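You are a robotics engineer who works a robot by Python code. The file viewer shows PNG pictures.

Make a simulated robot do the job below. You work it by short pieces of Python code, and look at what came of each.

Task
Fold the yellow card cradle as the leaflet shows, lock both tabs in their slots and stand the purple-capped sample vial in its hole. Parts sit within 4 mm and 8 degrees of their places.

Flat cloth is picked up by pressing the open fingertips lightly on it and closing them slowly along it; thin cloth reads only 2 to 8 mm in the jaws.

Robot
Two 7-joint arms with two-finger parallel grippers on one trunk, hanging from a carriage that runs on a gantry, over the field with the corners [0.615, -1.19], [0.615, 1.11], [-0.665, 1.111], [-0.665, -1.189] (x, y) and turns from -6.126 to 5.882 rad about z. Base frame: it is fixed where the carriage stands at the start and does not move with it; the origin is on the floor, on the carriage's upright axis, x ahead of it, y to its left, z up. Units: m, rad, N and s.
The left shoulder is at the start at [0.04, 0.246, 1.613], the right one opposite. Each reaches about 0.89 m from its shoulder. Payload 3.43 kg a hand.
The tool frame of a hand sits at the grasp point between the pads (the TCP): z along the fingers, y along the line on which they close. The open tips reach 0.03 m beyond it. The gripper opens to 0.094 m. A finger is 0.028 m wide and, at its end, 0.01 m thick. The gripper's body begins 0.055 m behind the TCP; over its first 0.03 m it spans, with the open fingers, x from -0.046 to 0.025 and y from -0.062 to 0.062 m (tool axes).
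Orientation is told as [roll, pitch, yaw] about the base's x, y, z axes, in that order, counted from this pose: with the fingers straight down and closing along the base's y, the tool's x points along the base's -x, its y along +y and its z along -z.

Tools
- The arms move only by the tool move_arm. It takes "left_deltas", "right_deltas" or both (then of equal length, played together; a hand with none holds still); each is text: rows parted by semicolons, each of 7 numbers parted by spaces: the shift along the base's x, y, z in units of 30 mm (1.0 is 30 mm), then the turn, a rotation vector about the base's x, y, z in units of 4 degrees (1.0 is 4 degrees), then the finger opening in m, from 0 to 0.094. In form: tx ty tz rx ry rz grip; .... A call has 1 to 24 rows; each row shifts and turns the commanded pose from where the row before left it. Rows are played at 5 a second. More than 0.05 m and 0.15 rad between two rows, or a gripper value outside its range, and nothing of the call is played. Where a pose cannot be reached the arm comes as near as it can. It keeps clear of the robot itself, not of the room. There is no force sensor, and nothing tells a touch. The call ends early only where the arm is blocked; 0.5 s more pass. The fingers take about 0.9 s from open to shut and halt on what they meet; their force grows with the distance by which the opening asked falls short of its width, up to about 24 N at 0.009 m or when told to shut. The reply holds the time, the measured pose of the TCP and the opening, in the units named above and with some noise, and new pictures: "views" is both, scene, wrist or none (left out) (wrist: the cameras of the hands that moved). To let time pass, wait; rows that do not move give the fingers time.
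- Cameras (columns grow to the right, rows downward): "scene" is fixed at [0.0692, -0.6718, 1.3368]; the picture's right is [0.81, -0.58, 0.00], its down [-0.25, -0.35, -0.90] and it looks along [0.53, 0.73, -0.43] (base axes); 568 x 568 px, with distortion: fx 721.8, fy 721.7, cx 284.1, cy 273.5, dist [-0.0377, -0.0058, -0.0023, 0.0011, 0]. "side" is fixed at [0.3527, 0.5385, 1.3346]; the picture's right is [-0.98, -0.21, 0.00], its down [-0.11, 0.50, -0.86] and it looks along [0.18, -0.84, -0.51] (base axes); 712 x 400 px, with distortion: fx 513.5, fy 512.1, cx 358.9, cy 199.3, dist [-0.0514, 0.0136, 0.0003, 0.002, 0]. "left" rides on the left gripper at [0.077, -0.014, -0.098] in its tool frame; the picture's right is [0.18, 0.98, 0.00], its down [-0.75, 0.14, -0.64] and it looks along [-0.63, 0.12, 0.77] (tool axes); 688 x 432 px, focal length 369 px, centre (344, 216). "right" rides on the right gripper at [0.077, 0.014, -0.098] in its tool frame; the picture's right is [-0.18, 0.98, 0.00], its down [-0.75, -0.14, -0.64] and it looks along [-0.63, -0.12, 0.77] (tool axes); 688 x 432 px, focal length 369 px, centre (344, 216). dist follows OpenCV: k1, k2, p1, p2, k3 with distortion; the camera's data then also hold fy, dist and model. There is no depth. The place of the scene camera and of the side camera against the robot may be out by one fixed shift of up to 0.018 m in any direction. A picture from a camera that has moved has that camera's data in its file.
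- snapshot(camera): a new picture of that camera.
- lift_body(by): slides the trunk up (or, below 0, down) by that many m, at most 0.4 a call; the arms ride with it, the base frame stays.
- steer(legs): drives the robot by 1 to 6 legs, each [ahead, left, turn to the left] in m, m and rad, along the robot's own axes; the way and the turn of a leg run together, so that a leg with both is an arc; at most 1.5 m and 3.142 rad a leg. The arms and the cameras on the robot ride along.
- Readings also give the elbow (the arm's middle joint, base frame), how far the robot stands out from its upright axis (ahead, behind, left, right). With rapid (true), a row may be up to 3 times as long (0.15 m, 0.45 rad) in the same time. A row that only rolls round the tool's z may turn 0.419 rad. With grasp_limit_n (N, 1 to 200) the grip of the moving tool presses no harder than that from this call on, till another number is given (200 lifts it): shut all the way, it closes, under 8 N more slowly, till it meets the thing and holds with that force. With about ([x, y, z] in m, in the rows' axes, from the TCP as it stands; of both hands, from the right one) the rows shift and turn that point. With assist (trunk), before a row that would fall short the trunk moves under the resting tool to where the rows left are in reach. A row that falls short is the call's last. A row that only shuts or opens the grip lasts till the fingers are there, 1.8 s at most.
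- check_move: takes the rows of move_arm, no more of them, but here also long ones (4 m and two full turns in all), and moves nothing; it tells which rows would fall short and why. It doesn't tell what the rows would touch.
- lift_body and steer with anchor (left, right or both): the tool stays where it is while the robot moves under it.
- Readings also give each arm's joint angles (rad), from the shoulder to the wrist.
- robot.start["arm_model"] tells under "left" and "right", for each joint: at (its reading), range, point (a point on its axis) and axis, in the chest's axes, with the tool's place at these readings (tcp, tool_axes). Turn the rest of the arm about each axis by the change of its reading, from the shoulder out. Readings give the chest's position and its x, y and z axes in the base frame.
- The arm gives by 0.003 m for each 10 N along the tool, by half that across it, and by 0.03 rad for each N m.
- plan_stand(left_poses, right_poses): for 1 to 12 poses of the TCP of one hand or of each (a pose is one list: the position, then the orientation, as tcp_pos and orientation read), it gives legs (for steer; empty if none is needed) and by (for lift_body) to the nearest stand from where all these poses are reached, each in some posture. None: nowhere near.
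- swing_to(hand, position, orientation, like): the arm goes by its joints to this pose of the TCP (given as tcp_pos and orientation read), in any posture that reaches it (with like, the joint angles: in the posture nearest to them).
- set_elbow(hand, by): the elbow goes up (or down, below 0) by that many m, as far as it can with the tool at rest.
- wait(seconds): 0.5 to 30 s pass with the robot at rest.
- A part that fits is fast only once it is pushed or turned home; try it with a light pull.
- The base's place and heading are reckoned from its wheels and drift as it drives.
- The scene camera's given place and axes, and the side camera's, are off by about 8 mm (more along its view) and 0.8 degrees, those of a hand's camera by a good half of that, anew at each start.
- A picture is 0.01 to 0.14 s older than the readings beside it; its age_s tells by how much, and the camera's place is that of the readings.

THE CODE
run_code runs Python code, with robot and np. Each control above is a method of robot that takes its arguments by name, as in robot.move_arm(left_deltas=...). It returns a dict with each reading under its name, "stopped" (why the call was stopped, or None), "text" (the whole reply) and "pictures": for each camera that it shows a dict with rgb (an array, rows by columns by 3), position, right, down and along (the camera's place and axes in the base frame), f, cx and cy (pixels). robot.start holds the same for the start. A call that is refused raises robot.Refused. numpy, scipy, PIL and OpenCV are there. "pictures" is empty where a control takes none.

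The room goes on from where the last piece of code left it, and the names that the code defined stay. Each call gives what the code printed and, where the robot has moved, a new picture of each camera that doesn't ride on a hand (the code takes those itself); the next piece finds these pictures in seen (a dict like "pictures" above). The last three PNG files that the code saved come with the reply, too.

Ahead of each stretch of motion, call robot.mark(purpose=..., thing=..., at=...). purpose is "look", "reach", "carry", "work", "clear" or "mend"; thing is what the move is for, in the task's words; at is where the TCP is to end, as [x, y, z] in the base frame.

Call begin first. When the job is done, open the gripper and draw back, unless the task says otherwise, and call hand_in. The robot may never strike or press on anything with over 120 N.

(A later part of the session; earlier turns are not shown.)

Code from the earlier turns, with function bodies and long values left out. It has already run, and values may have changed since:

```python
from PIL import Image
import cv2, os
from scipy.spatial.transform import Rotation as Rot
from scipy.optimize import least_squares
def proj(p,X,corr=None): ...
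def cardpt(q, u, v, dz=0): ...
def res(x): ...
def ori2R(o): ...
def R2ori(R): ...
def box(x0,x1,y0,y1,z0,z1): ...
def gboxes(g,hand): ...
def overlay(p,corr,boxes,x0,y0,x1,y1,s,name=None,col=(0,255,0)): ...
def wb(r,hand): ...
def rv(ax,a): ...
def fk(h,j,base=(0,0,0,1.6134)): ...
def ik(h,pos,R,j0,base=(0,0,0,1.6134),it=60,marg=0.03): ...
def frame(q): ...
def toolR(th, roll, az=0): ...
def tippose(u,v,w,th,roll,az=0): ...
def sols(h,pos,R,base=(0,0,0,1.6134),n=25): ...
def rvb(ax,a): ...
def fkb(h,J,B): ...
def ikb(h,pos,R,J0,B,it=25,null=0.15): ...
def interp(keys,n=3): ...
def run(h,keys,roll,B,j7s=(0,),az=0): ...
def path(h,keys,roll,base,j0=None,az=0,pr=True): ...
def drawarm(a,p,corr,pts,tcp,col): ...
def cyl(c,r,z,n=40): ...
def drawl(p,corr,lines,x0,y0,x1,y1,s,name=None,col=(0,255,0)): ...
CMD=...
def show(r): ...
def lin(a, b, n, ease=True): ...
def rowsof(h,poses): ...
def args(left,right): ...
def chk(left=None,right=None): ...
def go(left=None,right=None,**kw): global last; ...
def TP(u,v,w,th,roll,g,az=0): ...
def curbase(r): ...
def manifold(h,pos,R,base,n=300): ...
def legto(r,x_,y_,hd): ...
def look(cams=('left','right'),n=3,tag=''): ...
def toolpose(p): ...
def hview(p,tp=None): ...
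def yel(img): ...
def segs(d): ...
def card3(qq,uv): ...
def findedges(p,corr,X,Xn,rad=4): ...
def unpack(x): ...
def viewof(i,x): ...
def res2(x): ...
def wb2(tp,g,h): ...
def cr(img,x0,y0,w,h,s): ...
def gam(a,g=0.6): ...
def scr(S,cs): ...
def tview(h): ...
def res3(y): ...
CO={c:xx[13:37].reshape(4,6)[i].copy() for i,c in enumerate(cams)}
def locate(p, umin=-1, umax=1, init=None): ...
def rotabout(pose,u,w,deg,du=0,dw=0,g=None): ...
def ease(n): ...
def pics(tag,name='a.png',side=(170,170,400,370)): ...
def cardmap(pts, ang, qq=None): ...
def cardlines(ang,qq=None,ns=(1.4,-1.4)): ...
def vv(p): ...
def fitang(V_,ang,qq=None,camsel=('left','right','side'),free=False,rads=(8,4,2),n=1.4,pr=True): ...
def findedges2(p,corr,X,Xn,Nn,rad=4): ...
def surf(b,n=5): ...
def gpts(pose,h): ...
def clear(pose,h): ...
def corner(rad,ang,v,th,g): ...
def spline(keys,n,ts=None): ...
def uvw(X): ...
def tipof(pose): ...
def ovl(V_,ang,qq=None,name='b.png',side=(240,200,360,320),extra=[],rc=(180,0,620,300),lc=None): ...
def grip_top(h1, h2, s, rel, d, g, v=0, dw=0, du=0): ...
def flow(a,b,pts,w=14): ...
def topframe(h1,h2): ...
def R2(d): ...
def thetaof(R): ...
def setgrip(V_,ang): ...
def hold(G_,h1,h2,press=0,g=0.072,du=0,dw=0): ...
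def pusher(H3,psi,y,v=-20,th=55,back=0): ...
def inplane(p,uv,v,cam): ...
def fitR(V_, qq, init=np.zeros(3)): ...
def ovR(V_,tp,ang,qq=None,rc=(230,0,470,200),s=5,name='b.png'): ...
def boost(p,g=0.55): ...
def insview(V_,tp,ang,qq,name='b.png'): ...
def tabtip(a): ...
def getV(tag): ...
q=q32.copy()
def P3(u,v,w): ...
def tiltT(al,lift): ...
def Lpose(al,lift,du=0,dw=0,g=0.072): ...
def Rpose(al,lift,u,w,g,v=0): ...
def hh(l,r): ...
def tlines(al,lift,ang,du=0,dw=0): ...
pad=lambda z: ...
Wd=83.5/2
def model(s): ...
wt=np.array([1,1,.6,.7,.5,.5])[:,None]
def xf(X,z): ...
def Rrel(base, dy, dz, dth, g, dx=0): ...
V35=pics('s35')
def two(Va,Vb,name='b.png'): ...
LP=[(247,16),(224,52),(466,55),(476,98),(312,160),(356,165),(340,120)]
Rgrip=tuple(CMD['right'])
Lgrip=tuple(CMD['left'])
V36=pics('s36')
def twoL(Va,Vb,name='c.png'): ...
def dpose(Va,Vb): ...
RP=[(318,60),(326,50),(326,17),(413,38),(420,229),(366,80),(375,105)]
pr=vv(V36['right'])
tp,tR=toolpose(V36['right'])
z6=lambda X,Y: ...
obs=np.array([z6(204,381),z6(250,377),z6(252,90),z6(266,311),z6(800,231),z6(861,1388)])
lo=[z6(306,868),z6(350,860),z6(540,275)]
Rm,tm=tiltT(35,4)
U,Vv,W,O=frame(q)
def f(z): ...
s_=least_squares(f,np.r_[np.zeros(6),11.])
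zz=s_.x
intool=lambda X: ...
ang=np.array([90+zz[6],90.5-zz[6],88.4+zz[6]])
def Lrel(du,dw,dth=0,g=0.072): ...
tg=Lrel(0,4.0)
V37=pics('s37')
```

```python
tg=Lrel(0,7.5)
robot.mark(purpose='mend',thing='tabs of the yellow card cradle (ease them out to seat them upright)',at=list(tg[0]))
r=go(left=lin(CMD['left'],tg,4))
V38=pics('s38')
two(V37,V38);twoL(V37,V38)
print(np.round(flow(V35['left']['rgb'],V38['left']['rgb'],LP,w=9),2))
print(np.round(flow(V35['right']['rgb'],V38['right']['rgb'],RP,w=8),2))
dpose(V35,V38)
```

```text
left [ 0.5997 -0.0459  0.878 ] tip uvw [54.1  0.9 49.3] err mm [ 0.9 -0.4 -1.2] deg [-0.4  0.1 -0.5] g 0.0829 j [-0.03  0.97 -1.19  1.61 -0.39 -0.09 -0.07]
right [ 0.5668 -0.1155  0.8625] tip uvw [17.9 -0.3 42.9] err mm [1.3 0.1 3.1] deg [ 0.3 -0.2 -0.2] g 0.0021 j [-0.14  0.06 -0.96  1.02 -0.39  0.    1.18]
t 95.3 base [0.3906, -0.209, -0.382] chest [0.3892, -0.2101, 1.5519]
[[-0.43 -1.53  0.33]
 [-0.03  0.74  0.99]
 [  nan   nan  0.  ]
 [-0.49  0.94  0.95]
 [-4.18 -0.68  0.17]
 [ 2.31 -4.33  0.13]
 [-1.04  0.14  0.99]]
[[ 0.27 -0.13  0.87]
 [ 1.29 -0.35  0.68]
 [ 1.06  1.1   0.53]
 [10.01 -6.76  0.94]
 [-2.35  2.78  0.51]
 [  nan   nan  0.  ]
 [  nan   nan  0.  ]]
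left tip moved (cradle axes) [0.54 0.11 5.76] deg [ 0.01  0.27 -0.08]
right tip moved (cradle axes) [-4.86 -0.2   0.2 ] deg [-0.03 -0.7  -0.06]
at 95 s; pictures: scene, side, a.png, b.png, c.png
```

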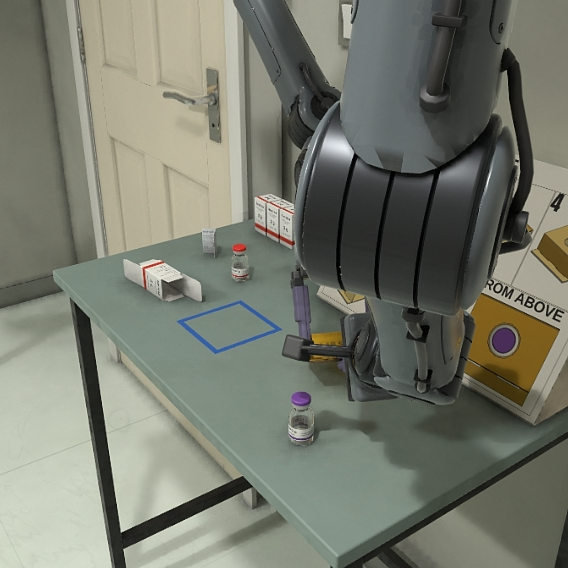

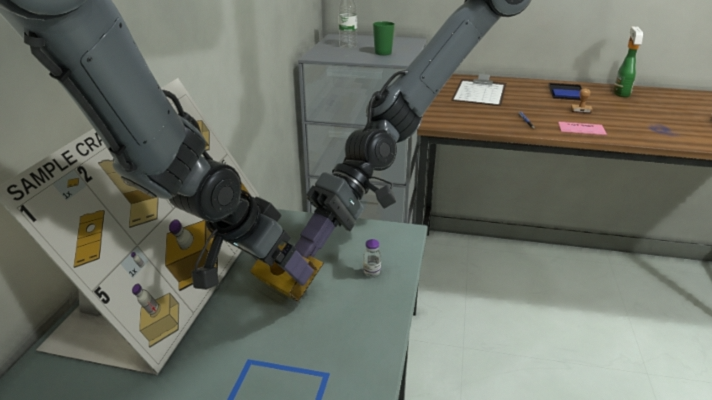

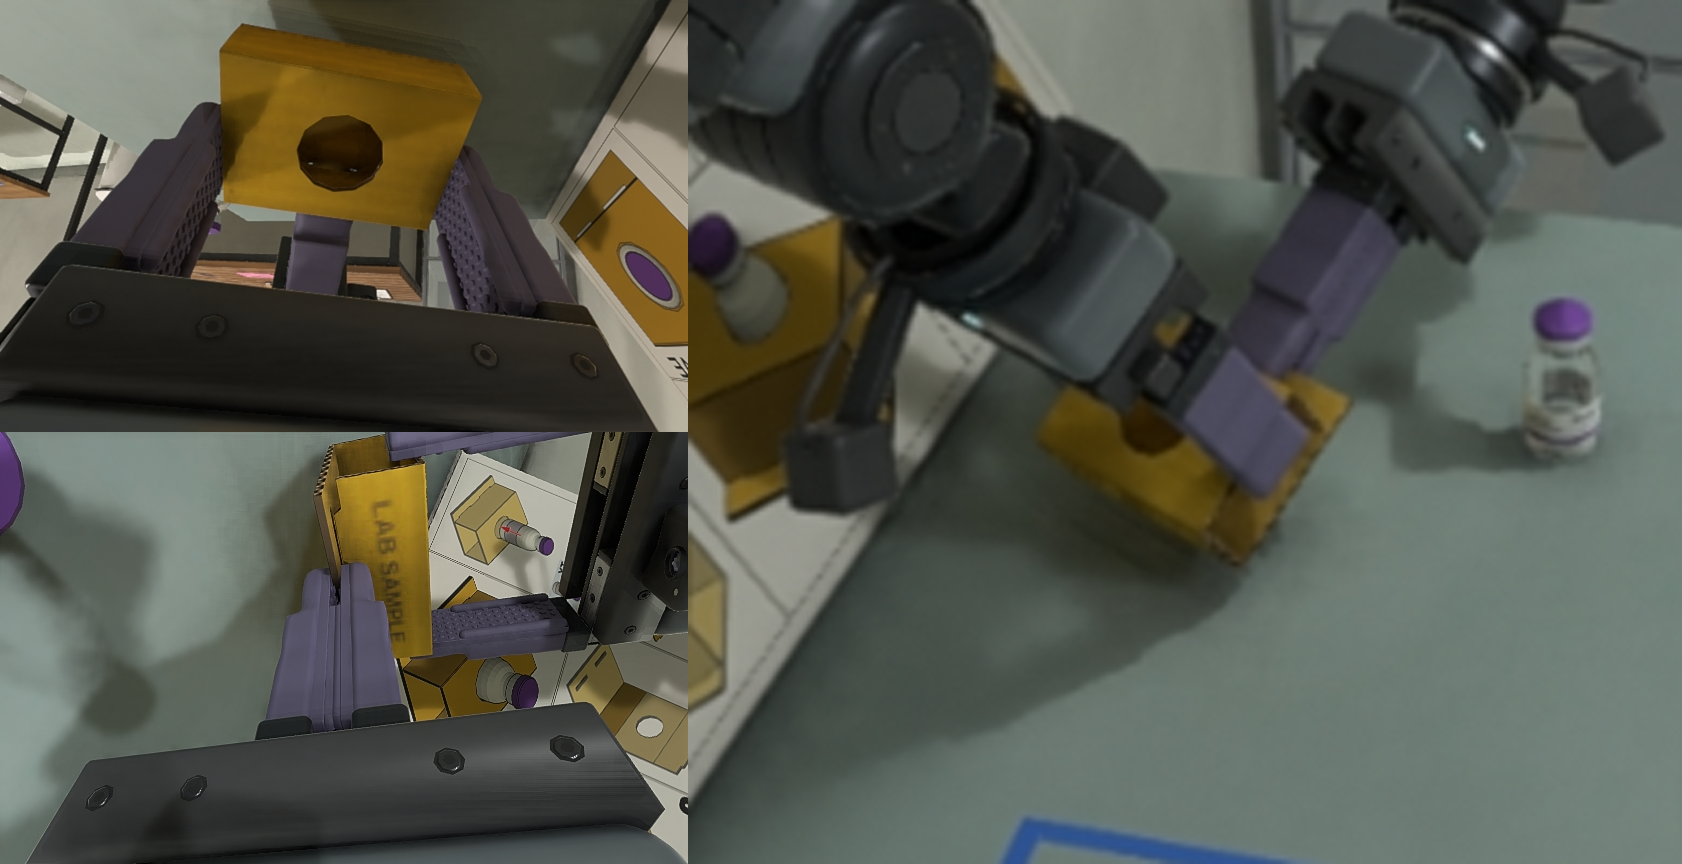

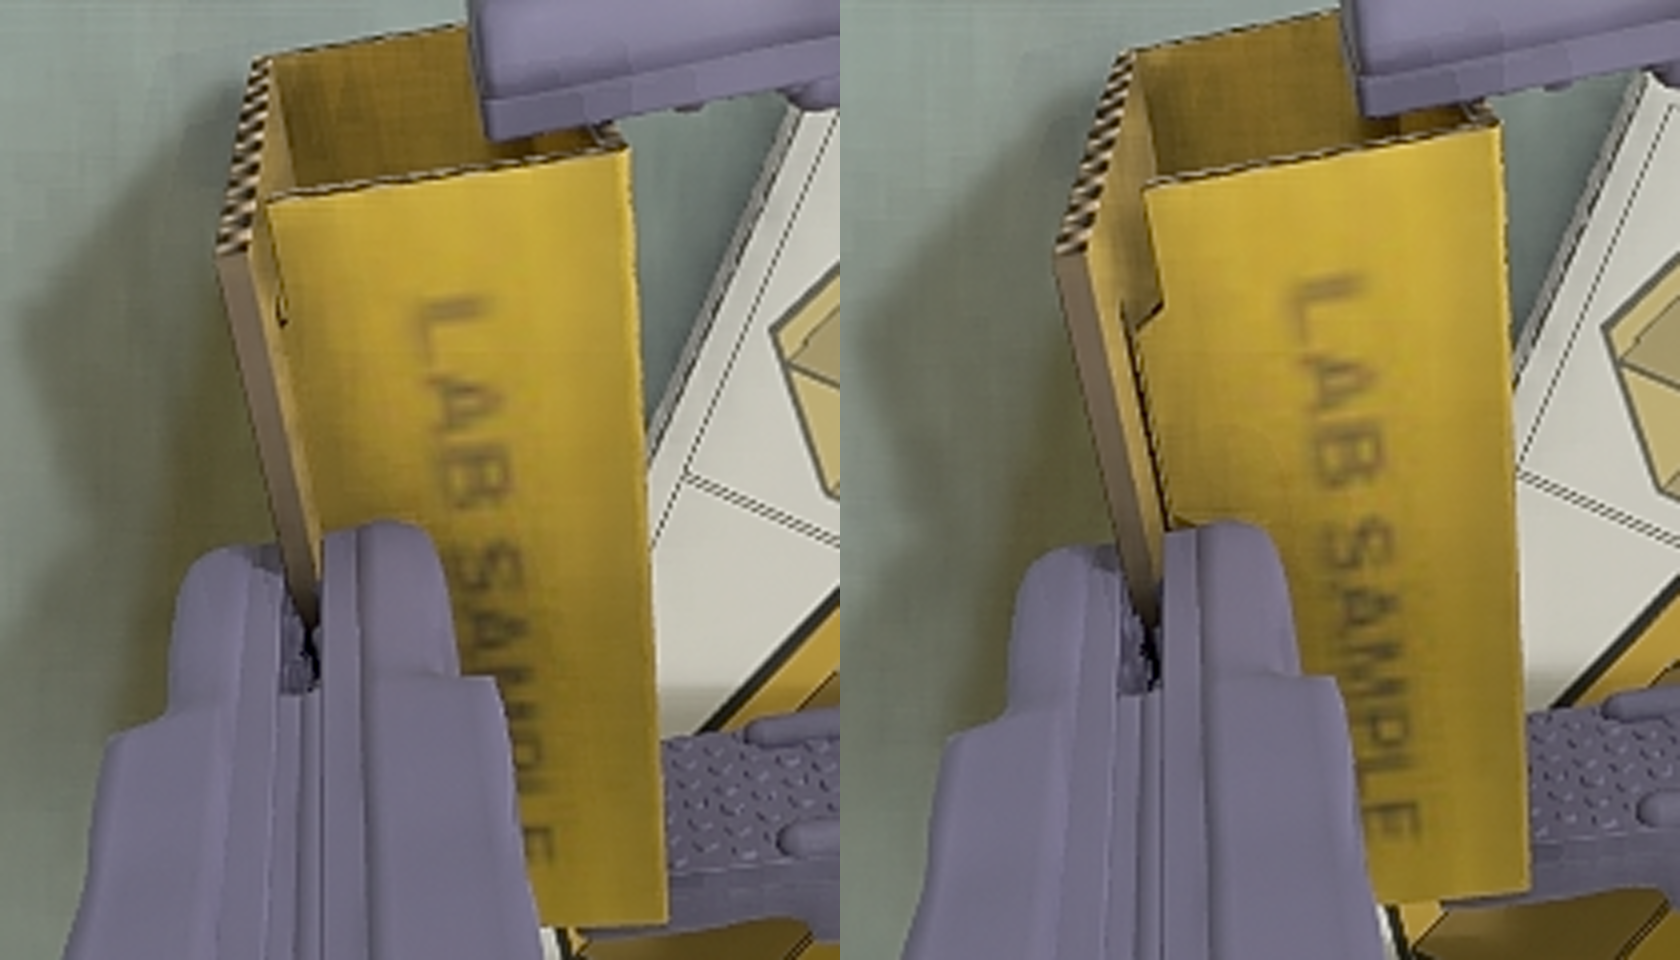

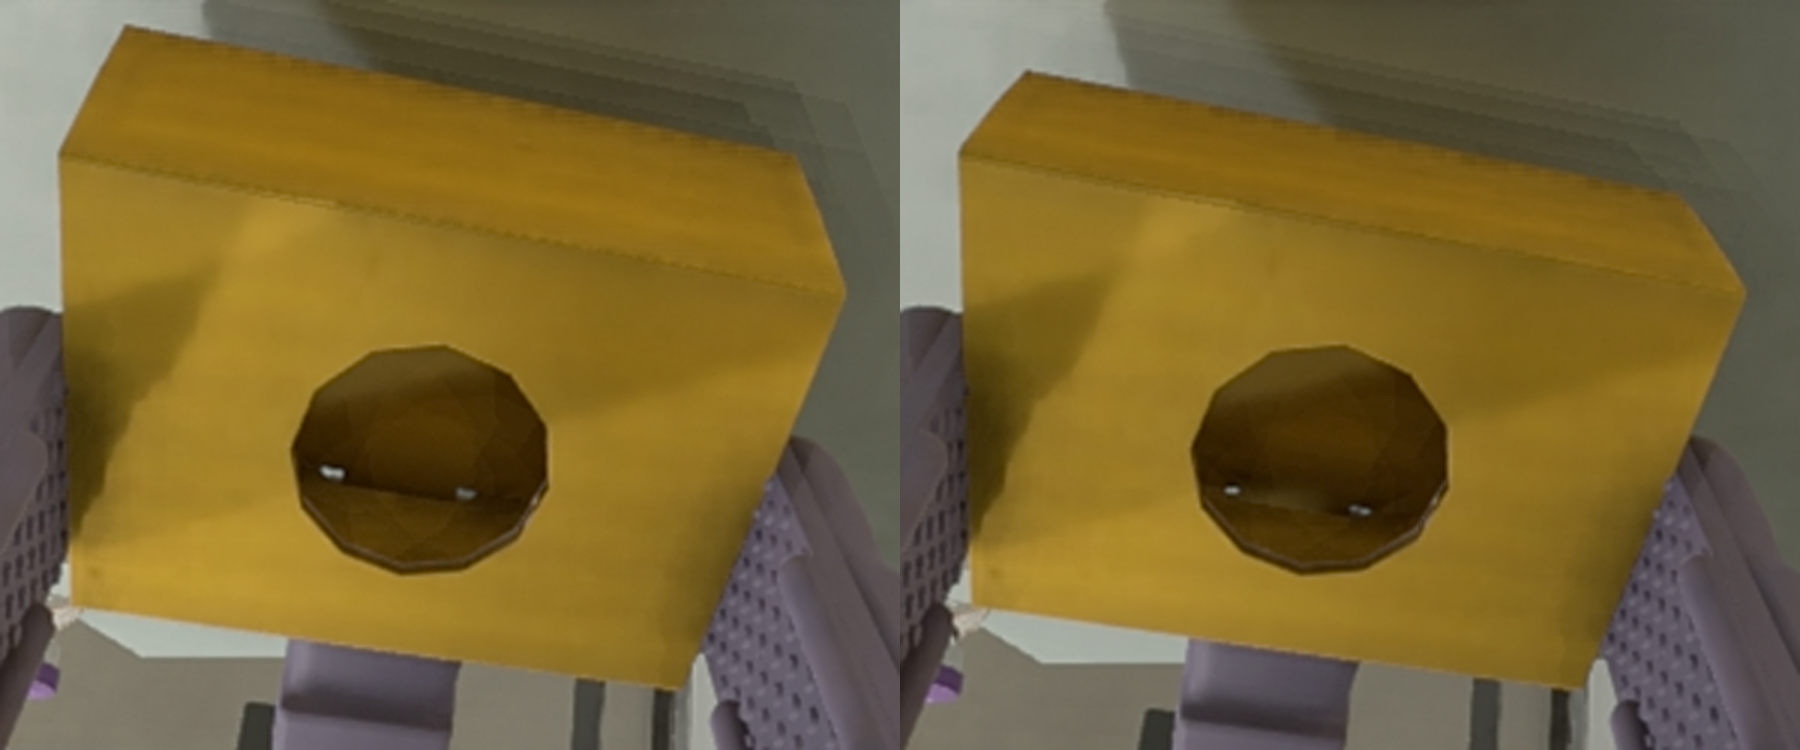

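```python
Vh=look(('left','right'),n=8,tag='s38h')
Image.fromarray(cv2.resize(gam(Vh['right']['rgb'][0:240,280:460],0.7),None,fx=6,fy=6,interpolation=cv2.INTER_CUBIC)).save('b.png')
Image.fromarray(np.hstack([cv2.resize(gam(Vh['right']['rgb'][55:145,305:365],0.7),None,fx=12,fy=12,interpolation=cv2.INTER_CUBIC),cv2.resize(np.clip(gam(Vh['left']['rgb'][110:200,295:385],0.6)*1.6,0,255).astype(np.uint8),None,fx=12,fy=12,interpolation=cv2.INTER_CUBIC)])).save('c.png')
```

```text
at 95 s; pictures: b.png, c.png
```

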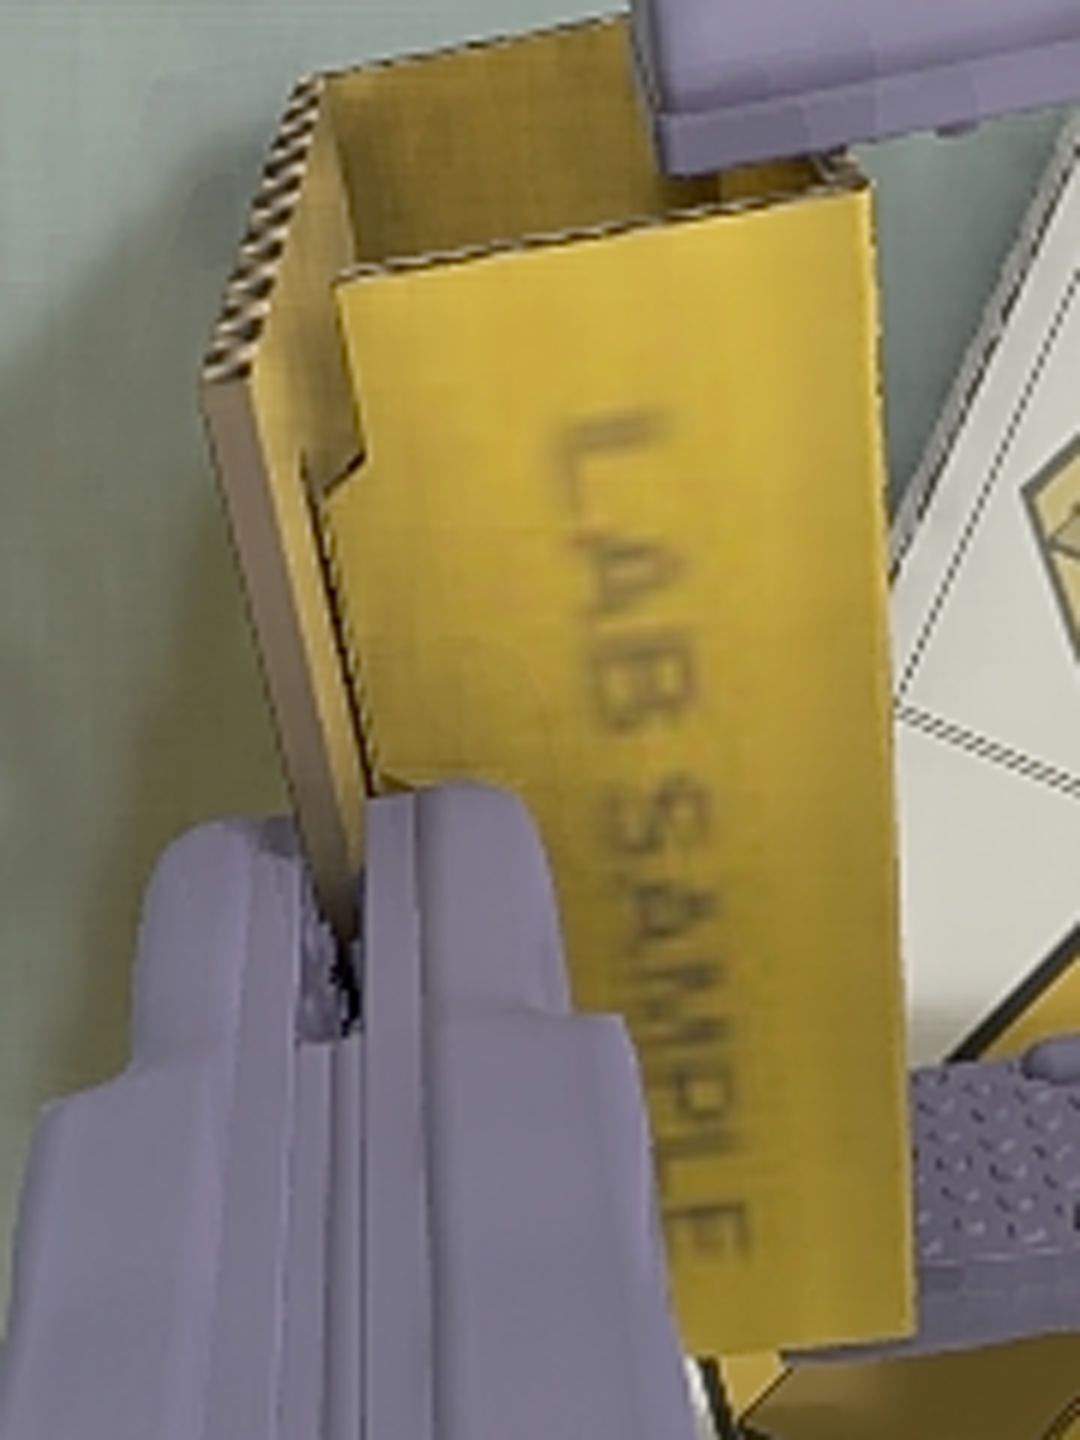

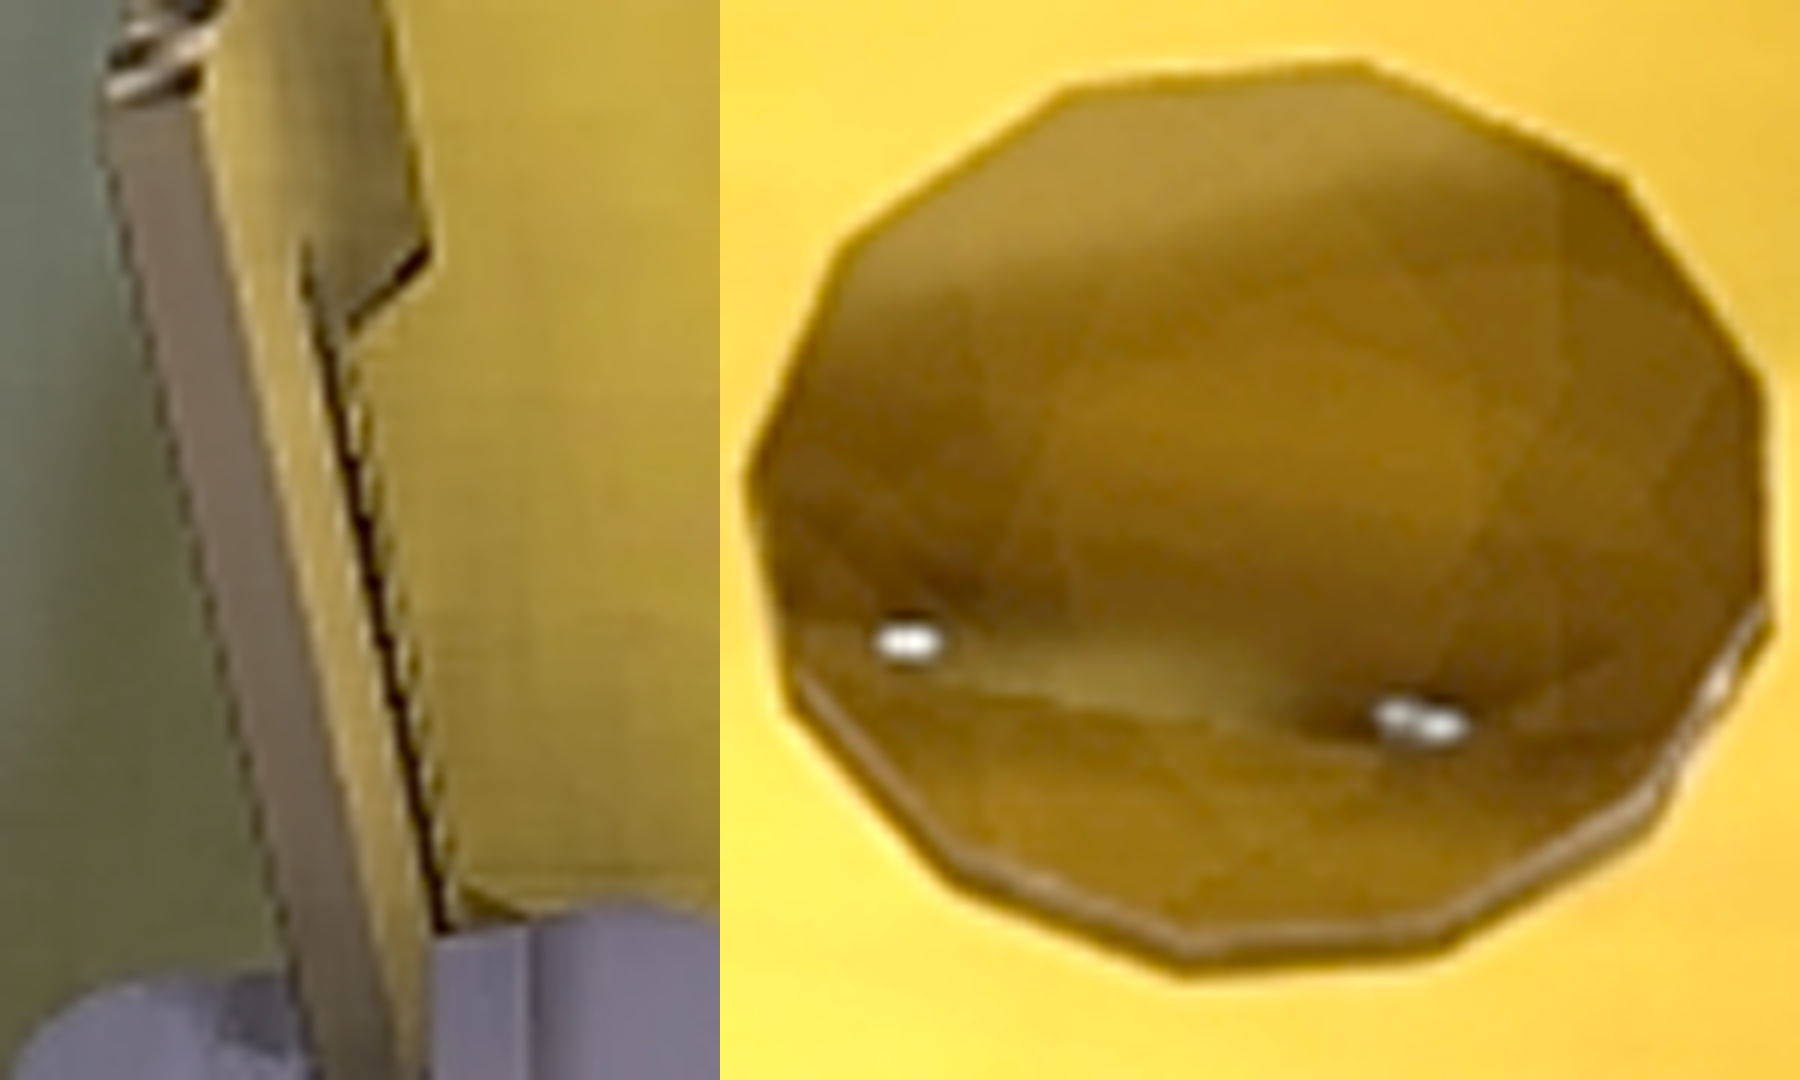

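```python
Image.fromarray(np.hstack([cv2.resize(gam(x['left']['rgb'][y0:y0+70,x0:x0+50],0.7),None,fx=9,fy=9,interpolation=cv2.INTER_CUBIC) for x in (getV('s35'),Vh) for (x0,y0) in ((210,0),(445,40))])).save('b.png')
```

```text
at 95 s; pictures: b.png
```

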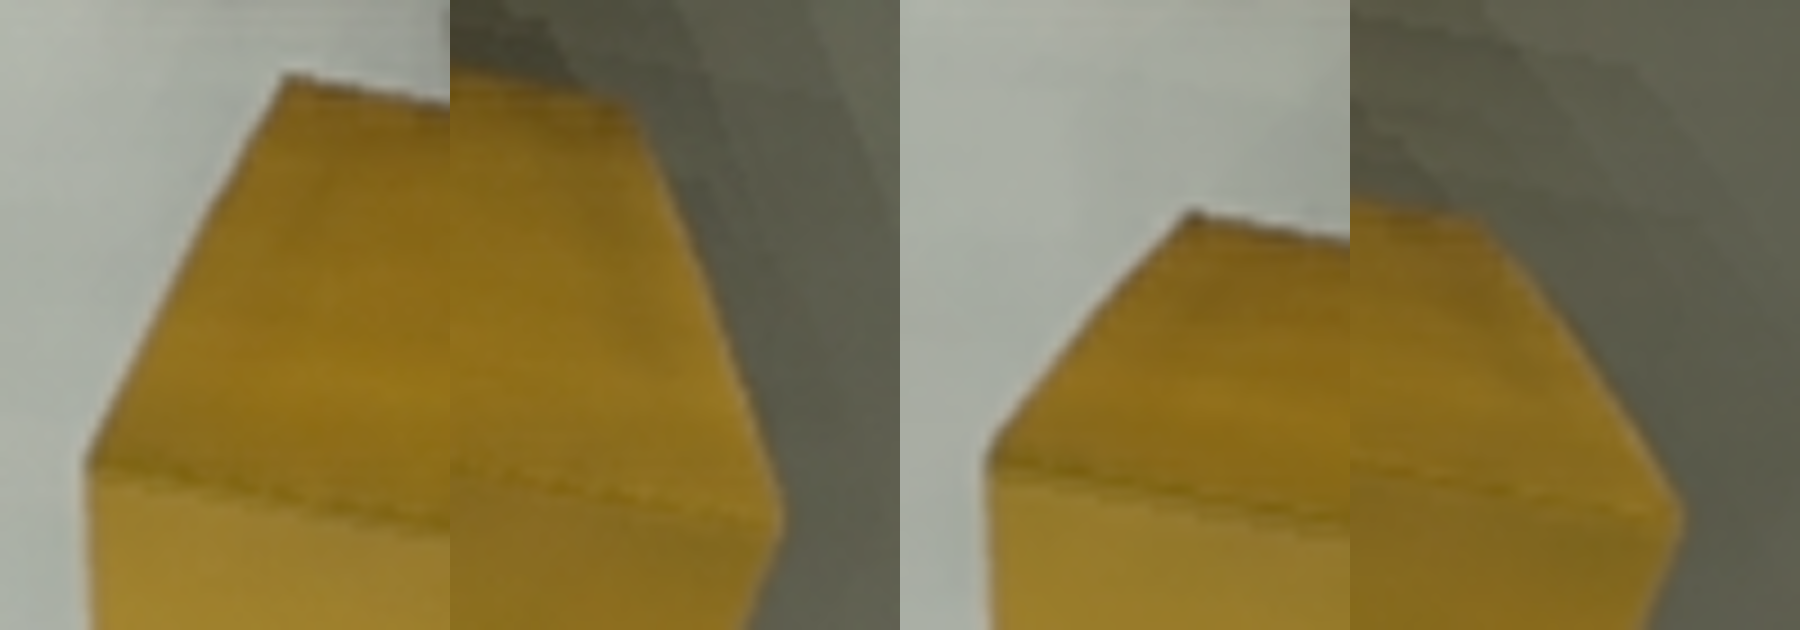

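```python
pl32=vv(getV('s32')['left'])
def topfixed(uvn,h2,h3=90,h1=None):
    # card points with the top panel kept where it was in picture s32
    a0=np.array([101.0,79.6,99.]);a1=np.array([180.6-h2 if h1 is None else h1,h2,h3])
    ref=[(101,0,0),(156,0,0),(101,40,0),(101,0,10)]
    A=cardmap(ref,a0,q);B=cardmap(ref,a1,q)
    Rr=Rot.align_vectors(A-A.mean(0),B-B.mean(0))[0].as_matrix()
    return (cardmap(uvn,a1,q)-B.mean(0))@Rr.T+A.mean(0)
for h2 in (78,79.6,82,86,88,90,92,94):
    print(h2,np.round(proj(pl32,topfixed([(69.201,41.76,-1.4),(69.201,-41.76,-1.4)],h2),CO['left']).ravel(),1))
print('top corners',np.round(proj(pl32,topfixed([(100.599,41.76,-1.4),(100.599,-41.76,-1.4),(100.601,41.76,-1.4),(100.601,-41.76,-1.4),(156.39,41.76,-1.4),(156.39,-41.76,-1.4)],80),CO['left']),1))
pr=vv(Vh['right']); tp,tR=toolpose(Vh['right'])
PT=[(0,Wd,-1.4),(0,Wd,1.4),(69.199,Wd,-1.4),(67.8,Wd,1.4),(185.4,Wd,-1.4),(156.41,Wd,-1.4),(156.41,-Wd,-1.4),(185.4,31.8,-1.4),(188.3,29.8,-1.4),(16,32.7,1.4)]
def fitgen(pr,obs,wts,lines,h2pri,z0):
    def f(z):
        ang=z[6:9];P=proj(pr,xf(cardmap(PT,ang,q),z),CO['right'])
        r=[((P-obs)*np.array(wts)[:,None]).ravel()/0.5]
        for (a,b),o in lines:
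            a,b=proj(pr,xf(cardmap([a,b],ang,q),z),CO['right']);t=(b-a)/np.linalg.norm(b-a);r.append([((o[0]-a[0])*t[1]-(o[1]-a[1])*t[0])/0.5])
        return np.r_[np.concatenate(r),z[:3]/6,z[3:6]/4.0,(ang[1]-h2pri[0])/h2pri[1]]
    s_=least_squares(f,z0);return s_.x,np.sqrt(np.diag(np.linalg.inv(s_.jac.T@s_.jac))),s_.fun
obs=np.array([z6(*p_) for p_ in [(204,381),(250,377),(300,78),(326,82),(340,286),(860,190),(908,1334),(364,458),(327,497),(302,452)]])
lines=[(((0,Wd,-1.4),(0,-Wd,-1.4)),z6(306,880)),(((0,Wd,1.4),(0,-Wd,1.4)),z6(347,860)),(((185.4,Wd,-1.4),(156.41,Wd,-1.4)),z6(600,242)),(((69.21,Wd,-1.4),(100.5,Wd,-1.4)),z6(600,16))]
for pri in [(90,30),(89.5,0.7)]:
    zz,sd,res=fitgen(pr,obs,[1,1,.6,.6,1,.5,.5,.7,.7,.3],lines,pri,np.r_[np.zeros(6),90,88,90.])
    print(np.round(zz,2),'\n sd',np.round(sd,2),'\n',np.round(res,1))
    print(' tab tip outer/inner (u,w):',np.round(uvw(cardmap([(188.3,0,-1.4)],zz[6:9],q)[0]),2),np.round(uvw(cardmap([(188.3,0,1.4)],zz[6:9],q)[0]),2),'wall2 lean',zz[6:9].sum()-270)
    print(' lip end in tool',np.round(1000*(xf(P3(0,0,-1.4),zz)[0]-tp)@tR,1),'tab in tool',np.round(1000*(xf(cardmap([(188.3,0,-1.4)],zz[6:9],q),zz)[0]-tp)@tR,1))
```

```text
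78 [243.5   4.3 465.1  48. ]
79.6 [243.6   6.9 464.1  50.2]
82 [243.7  10.8 462.7  53.6]
86 [243.8  17.2 460.4  59.1]
88 [243.8  20.4 459.4  62. ]
90 [243.8  23.7 458.3  64.8]
92 [243.8  26.9 457.3  67.6]
94 [243.8  30.1 456.3  70.4]
top corners [[221.8  44. ]
 [482.6  92.1]
 [220.9  49.7]
 [482.   97.4]
 [224.2 199.5]
 [428.6 227.8]]
[-4.56  0.36  2.22  0.62 -4.51  0.1  87.2  89.82 93.09] 
 sd [1.05 0.28 0.14 0.24 0.25 0.17 1.56 1.62 1.62] 
 [-1.8  1.   0.3 -0.6 -1.   0.5  0.8 -0.8 -0.4 -0.6  0.1  0.9 -1.7  0.2  1.4  0.4  0.3  0.8  0.4 -1.1 -0.6 -1.1 -0.8  0.3 -0.8  0.1  0.4  0.2 -1.1
  0.  -0. ]
 tab tip outer/inner (u,w): [13.68 -0.    0.96] [16.48 -0.    0.96] wall2 lean 0.11793568744724325
 lip end in tool [ 0.9 -0.3 21.8] tab in tool [ 1.   2.7 35.3]
[-4.44  0.33  2.22  0.6  -4.51  0.12 87.46 89.55 93.31] 
 sd [0.81 0.23 0.14 0.21 0.25 0.16 0.63 0.64 1.06] 
 [-1.9  1.   0.2 -0.6 -1.   0.5  0.8 -0.8 -0.4 -0.5  0.   0.9 -1.6  0.2  1.4  0.4  0.3  0.8  0.4 -1.1 -0.7 -1.1 -0.7  0.4 -0.7  0.1  0.4  0.1 -1.1
  0.   0.1]
 tab tip outer/inner (u,w): [13.65  0.    0.97] [16.45  0.    0.99] wall2 lean 0.32416124406046265
 lip end in tool [ 0.9 -0.4 21.9] tab in tool [ 1.   2.7 35.4]
at 95 s; pictures: none, as the robot has not moved
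```

```python
tgR=Rrel(Rgrip,-0.5,-3.6,0,0.0); tgL=Lrel(0,7.0)
robot.mark(purpose='mend',thing='tabs of the yellow card cradle (centre them over the slots)',at=list(tgR[0]))
r=go(left=lin(CMD['left'],tgL,2),right=lin(CMD['right'],tgR,2))
V39=pics('s39')
def zoom(Vx):
    Image.fromarray(cv2.resize(gam(Vx['right']['rgb'][0:240,280:460],0.7),None,fx=6,fy=6,interpolation=cv2.INTER_CUBIC)).save('b.png')
    Image.fromarray(np.hstack([cv2.resize(gam(Vx['left']['rgb'][0:120,210:260],0.7),None,fx=9,fy=9,interpolation=cv2.INTER_CUBIC),cv2.resize(np.clip(gam(Vx['left']['rgb'][110:200,295:385],0.6)*1.6,0,255).astype(np.uint8),None,fx=12,fy=12,interpolation=cv2.INTER_CUBIC)])).save('c.png')
zoom(V39)
LP2=[(244,28),(458,68),(224,52),(476,98),(311,163),(353,169)]
print(np.round(flow(Vh['left']['rgb'],V39['left']['rgb'],LP2,w=8),2))
RP2=[(318,60),(331,14),(338,47),(420,33),(427,218),(339,77),(375,100)]
print(np.round(flow(Vh['right']['rgb'],V39['right']['rgb'],RP2,w=8),2))
dpose(V35,V39)
```

```text
left [ 0.6002 -0.0462  0.8797] tip uvw [54.1  0.2 51. ] err mm [ 1.6 -0.5  0.9] deg [-0.3  0.1 -0.3] g 0.0829 j [-0.03  0.97 -1.19  1.61 -0.39 -0.09 -0.07]
right [ 0.5675 -0.1127  0.8624] tip uvw [20.7  0.3 42.8] err mm [1.1 1.1 4.3] deg [ 0.3 -0.2 -0.4] g 0.0023 j [-0.14  0.06 -0.96  1.01 -0.39  0.    1.18]
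t 96.2 base [0.3906, -0.209, -0.382] chest [0.3892, -0.2101, 1.5519]
[[ 0.34 -3.65  0.99]
 [-0.02 -3.31  0.95]
 [-0.02 -0.2   1.  ]
 [ 0.23 -0.27  0.98]
 [  nan   nan  0.  ]
 [  nan   nan  0.  ]]
[[ 0.01  0.01  0.99]
 [ 1.31 -0.37  0.88]
 [ 0.95  0.78  0.96]
 [ 1.99  0.88  0.98]
 [  nan   nan  0.  ]
 [ 1.06  1.05  0.98]
 [ 1.32  1.3   0.99]]
left tip moved (cradle axes) [0.77 0.24 6.33] deg [ 0.04  0.19 -0.06]
right tip moved (cradle axes) [-2.35  0.55  1.27] deg [ 0.04 -0.6  -0.17]
at 96 s; pictures: scene, side, a.png, b.png, c.png
```

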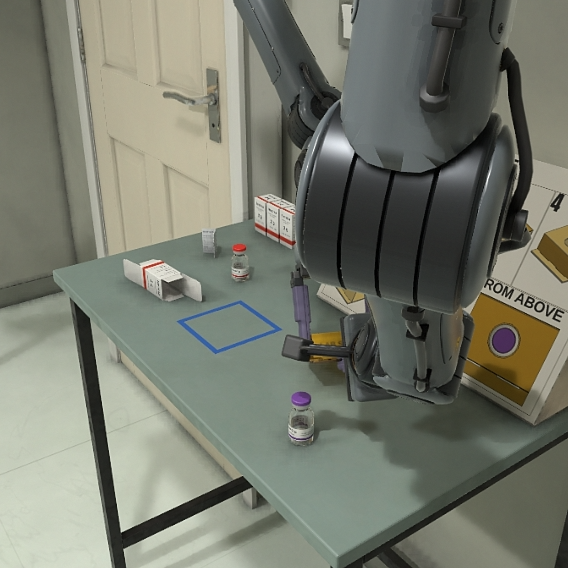

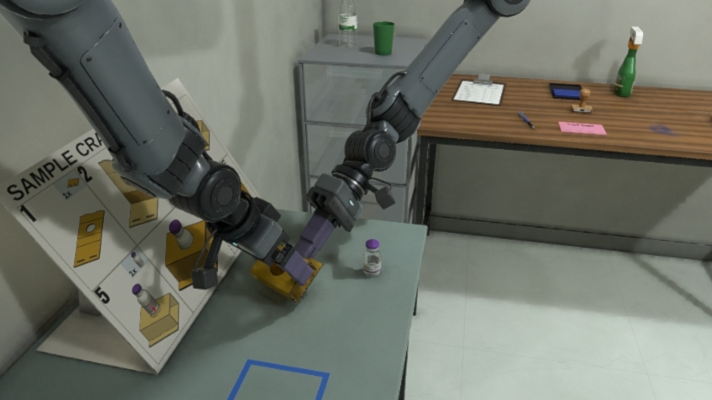

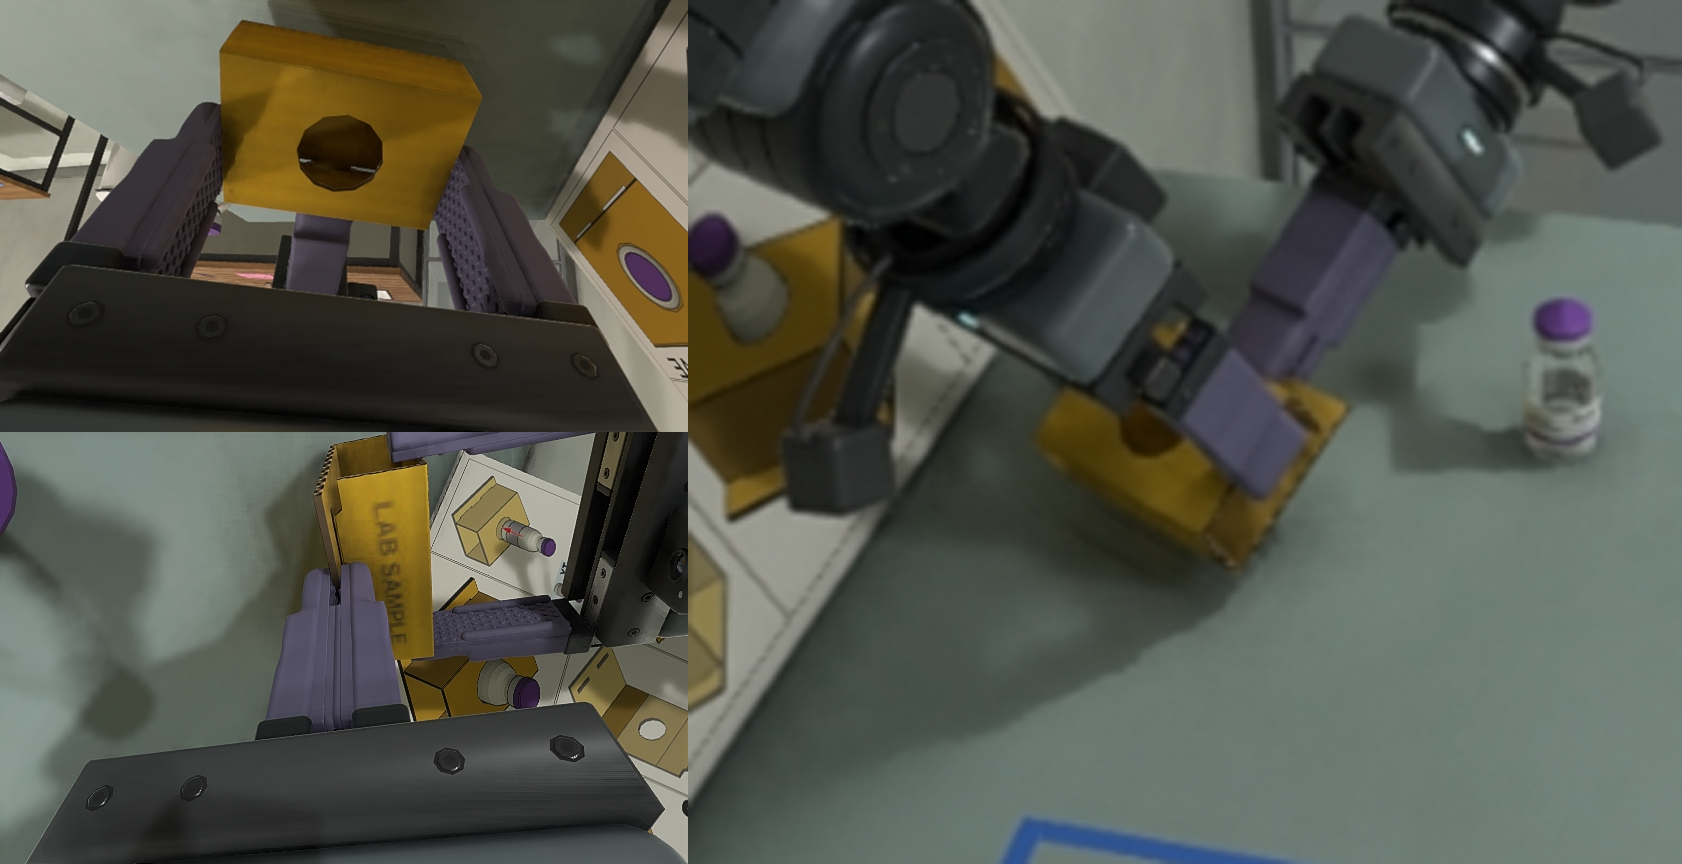

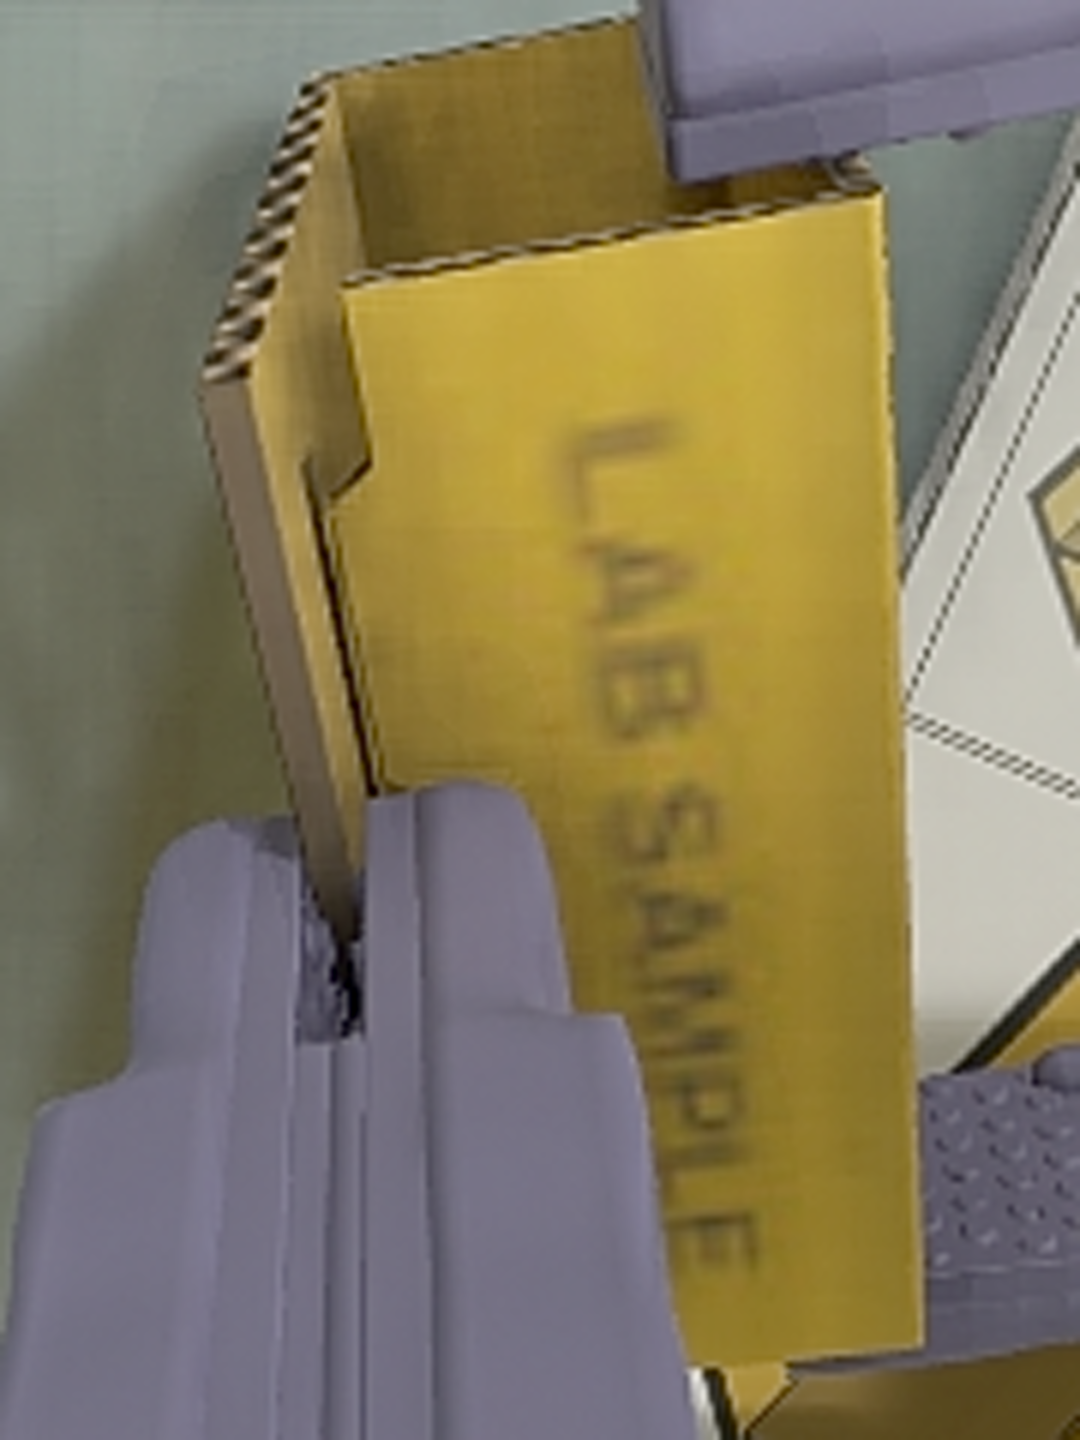

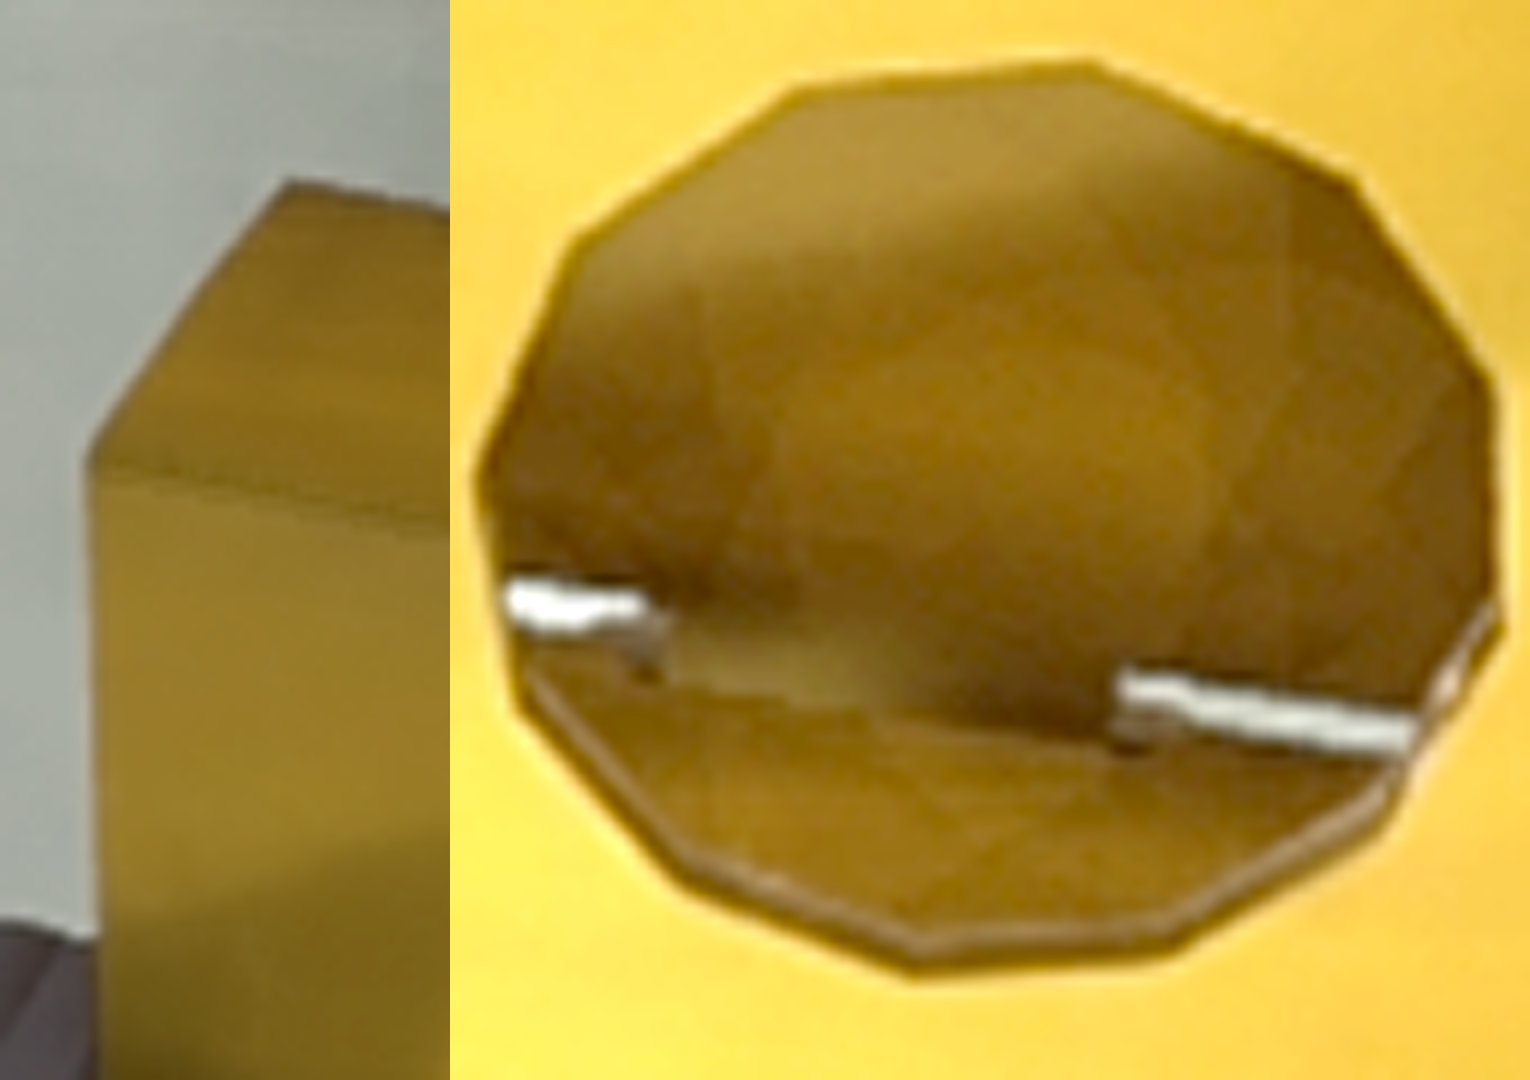

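```python
tgR=Rrel(Rgrip,-0.5,-4.0,0,0.0); tgL=Lrel(0,3.0)
robot.mark(purpose='work',thing='tabs into their slots',at=list(tgL[0]))
r=go(left=lin(CMD['left'],tgL,3),right=lin(CMD['right'],tgR,3))
V40=pics('s40')
zoom(V40)
print(np.round(flow(Vh['left']['rgb'],V40['left']['rgb'],LP2,w=8),2))
print(np.round(flow(Vh['right']['rgb'],V40['right']['rgb'],RP2,w=8),2))
dpose(V35,V40)
```

```text
left [ 0.5985 -0.0484  0.8768] tip uvw [51.4  0.8 48.1] err mm [ 0.9 -0.6  1.3] deg [-0.3  0.1 -0.3] g 0.0829 j [-0.02  0.96 -1.2   1.59 -0.39 -0.09 -0.07]
right [ 0.5676 -0.115   0.8611] tip uvw [18.5 -0.8 41.3] err mm [ 1.4 -0.9  2.8] deg [-0.2 -0.  -0.3] g 0.0021 j [-0.14  0.06 -0.96  1.01 -0.39 -0.    1.18]
t 97.1 base [0.3906, -0.209, -0.382] chest [0.3892, -0.2101, 1.5519]
[[ 0.43 -4.53  0.99]
 [ 1.21 -2.62  0.95]
 [ 0.   -0.34  1.  ]
 [ 0.21 -0.41  0.98]
 [-1.09 -0.85  0.69]
 [ 0.58 -0.57  0.82]]
[[-0.07  0.12  0.94]
 [-2.15  0.52  0.84]
 [-5.1   2.38  0.82]
 [-4.79  2.71  0.97]
 [-3.99  3.25  0.97]
 [-1.67 -1.1   0.6 ]
 [-5.15  2.81  0.99]]
left tip moved (cradle axes) [ 0.03 -0.19  2.33] deg [ 0.02  0.18 -0.07]
right tip moved (cradle axes) [-3.64 -0.47 -0.77] deg [ 0.05 -0.12 -0.14]
at 97 s; pictures: scene, side, a.png, b.png, c.png
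```

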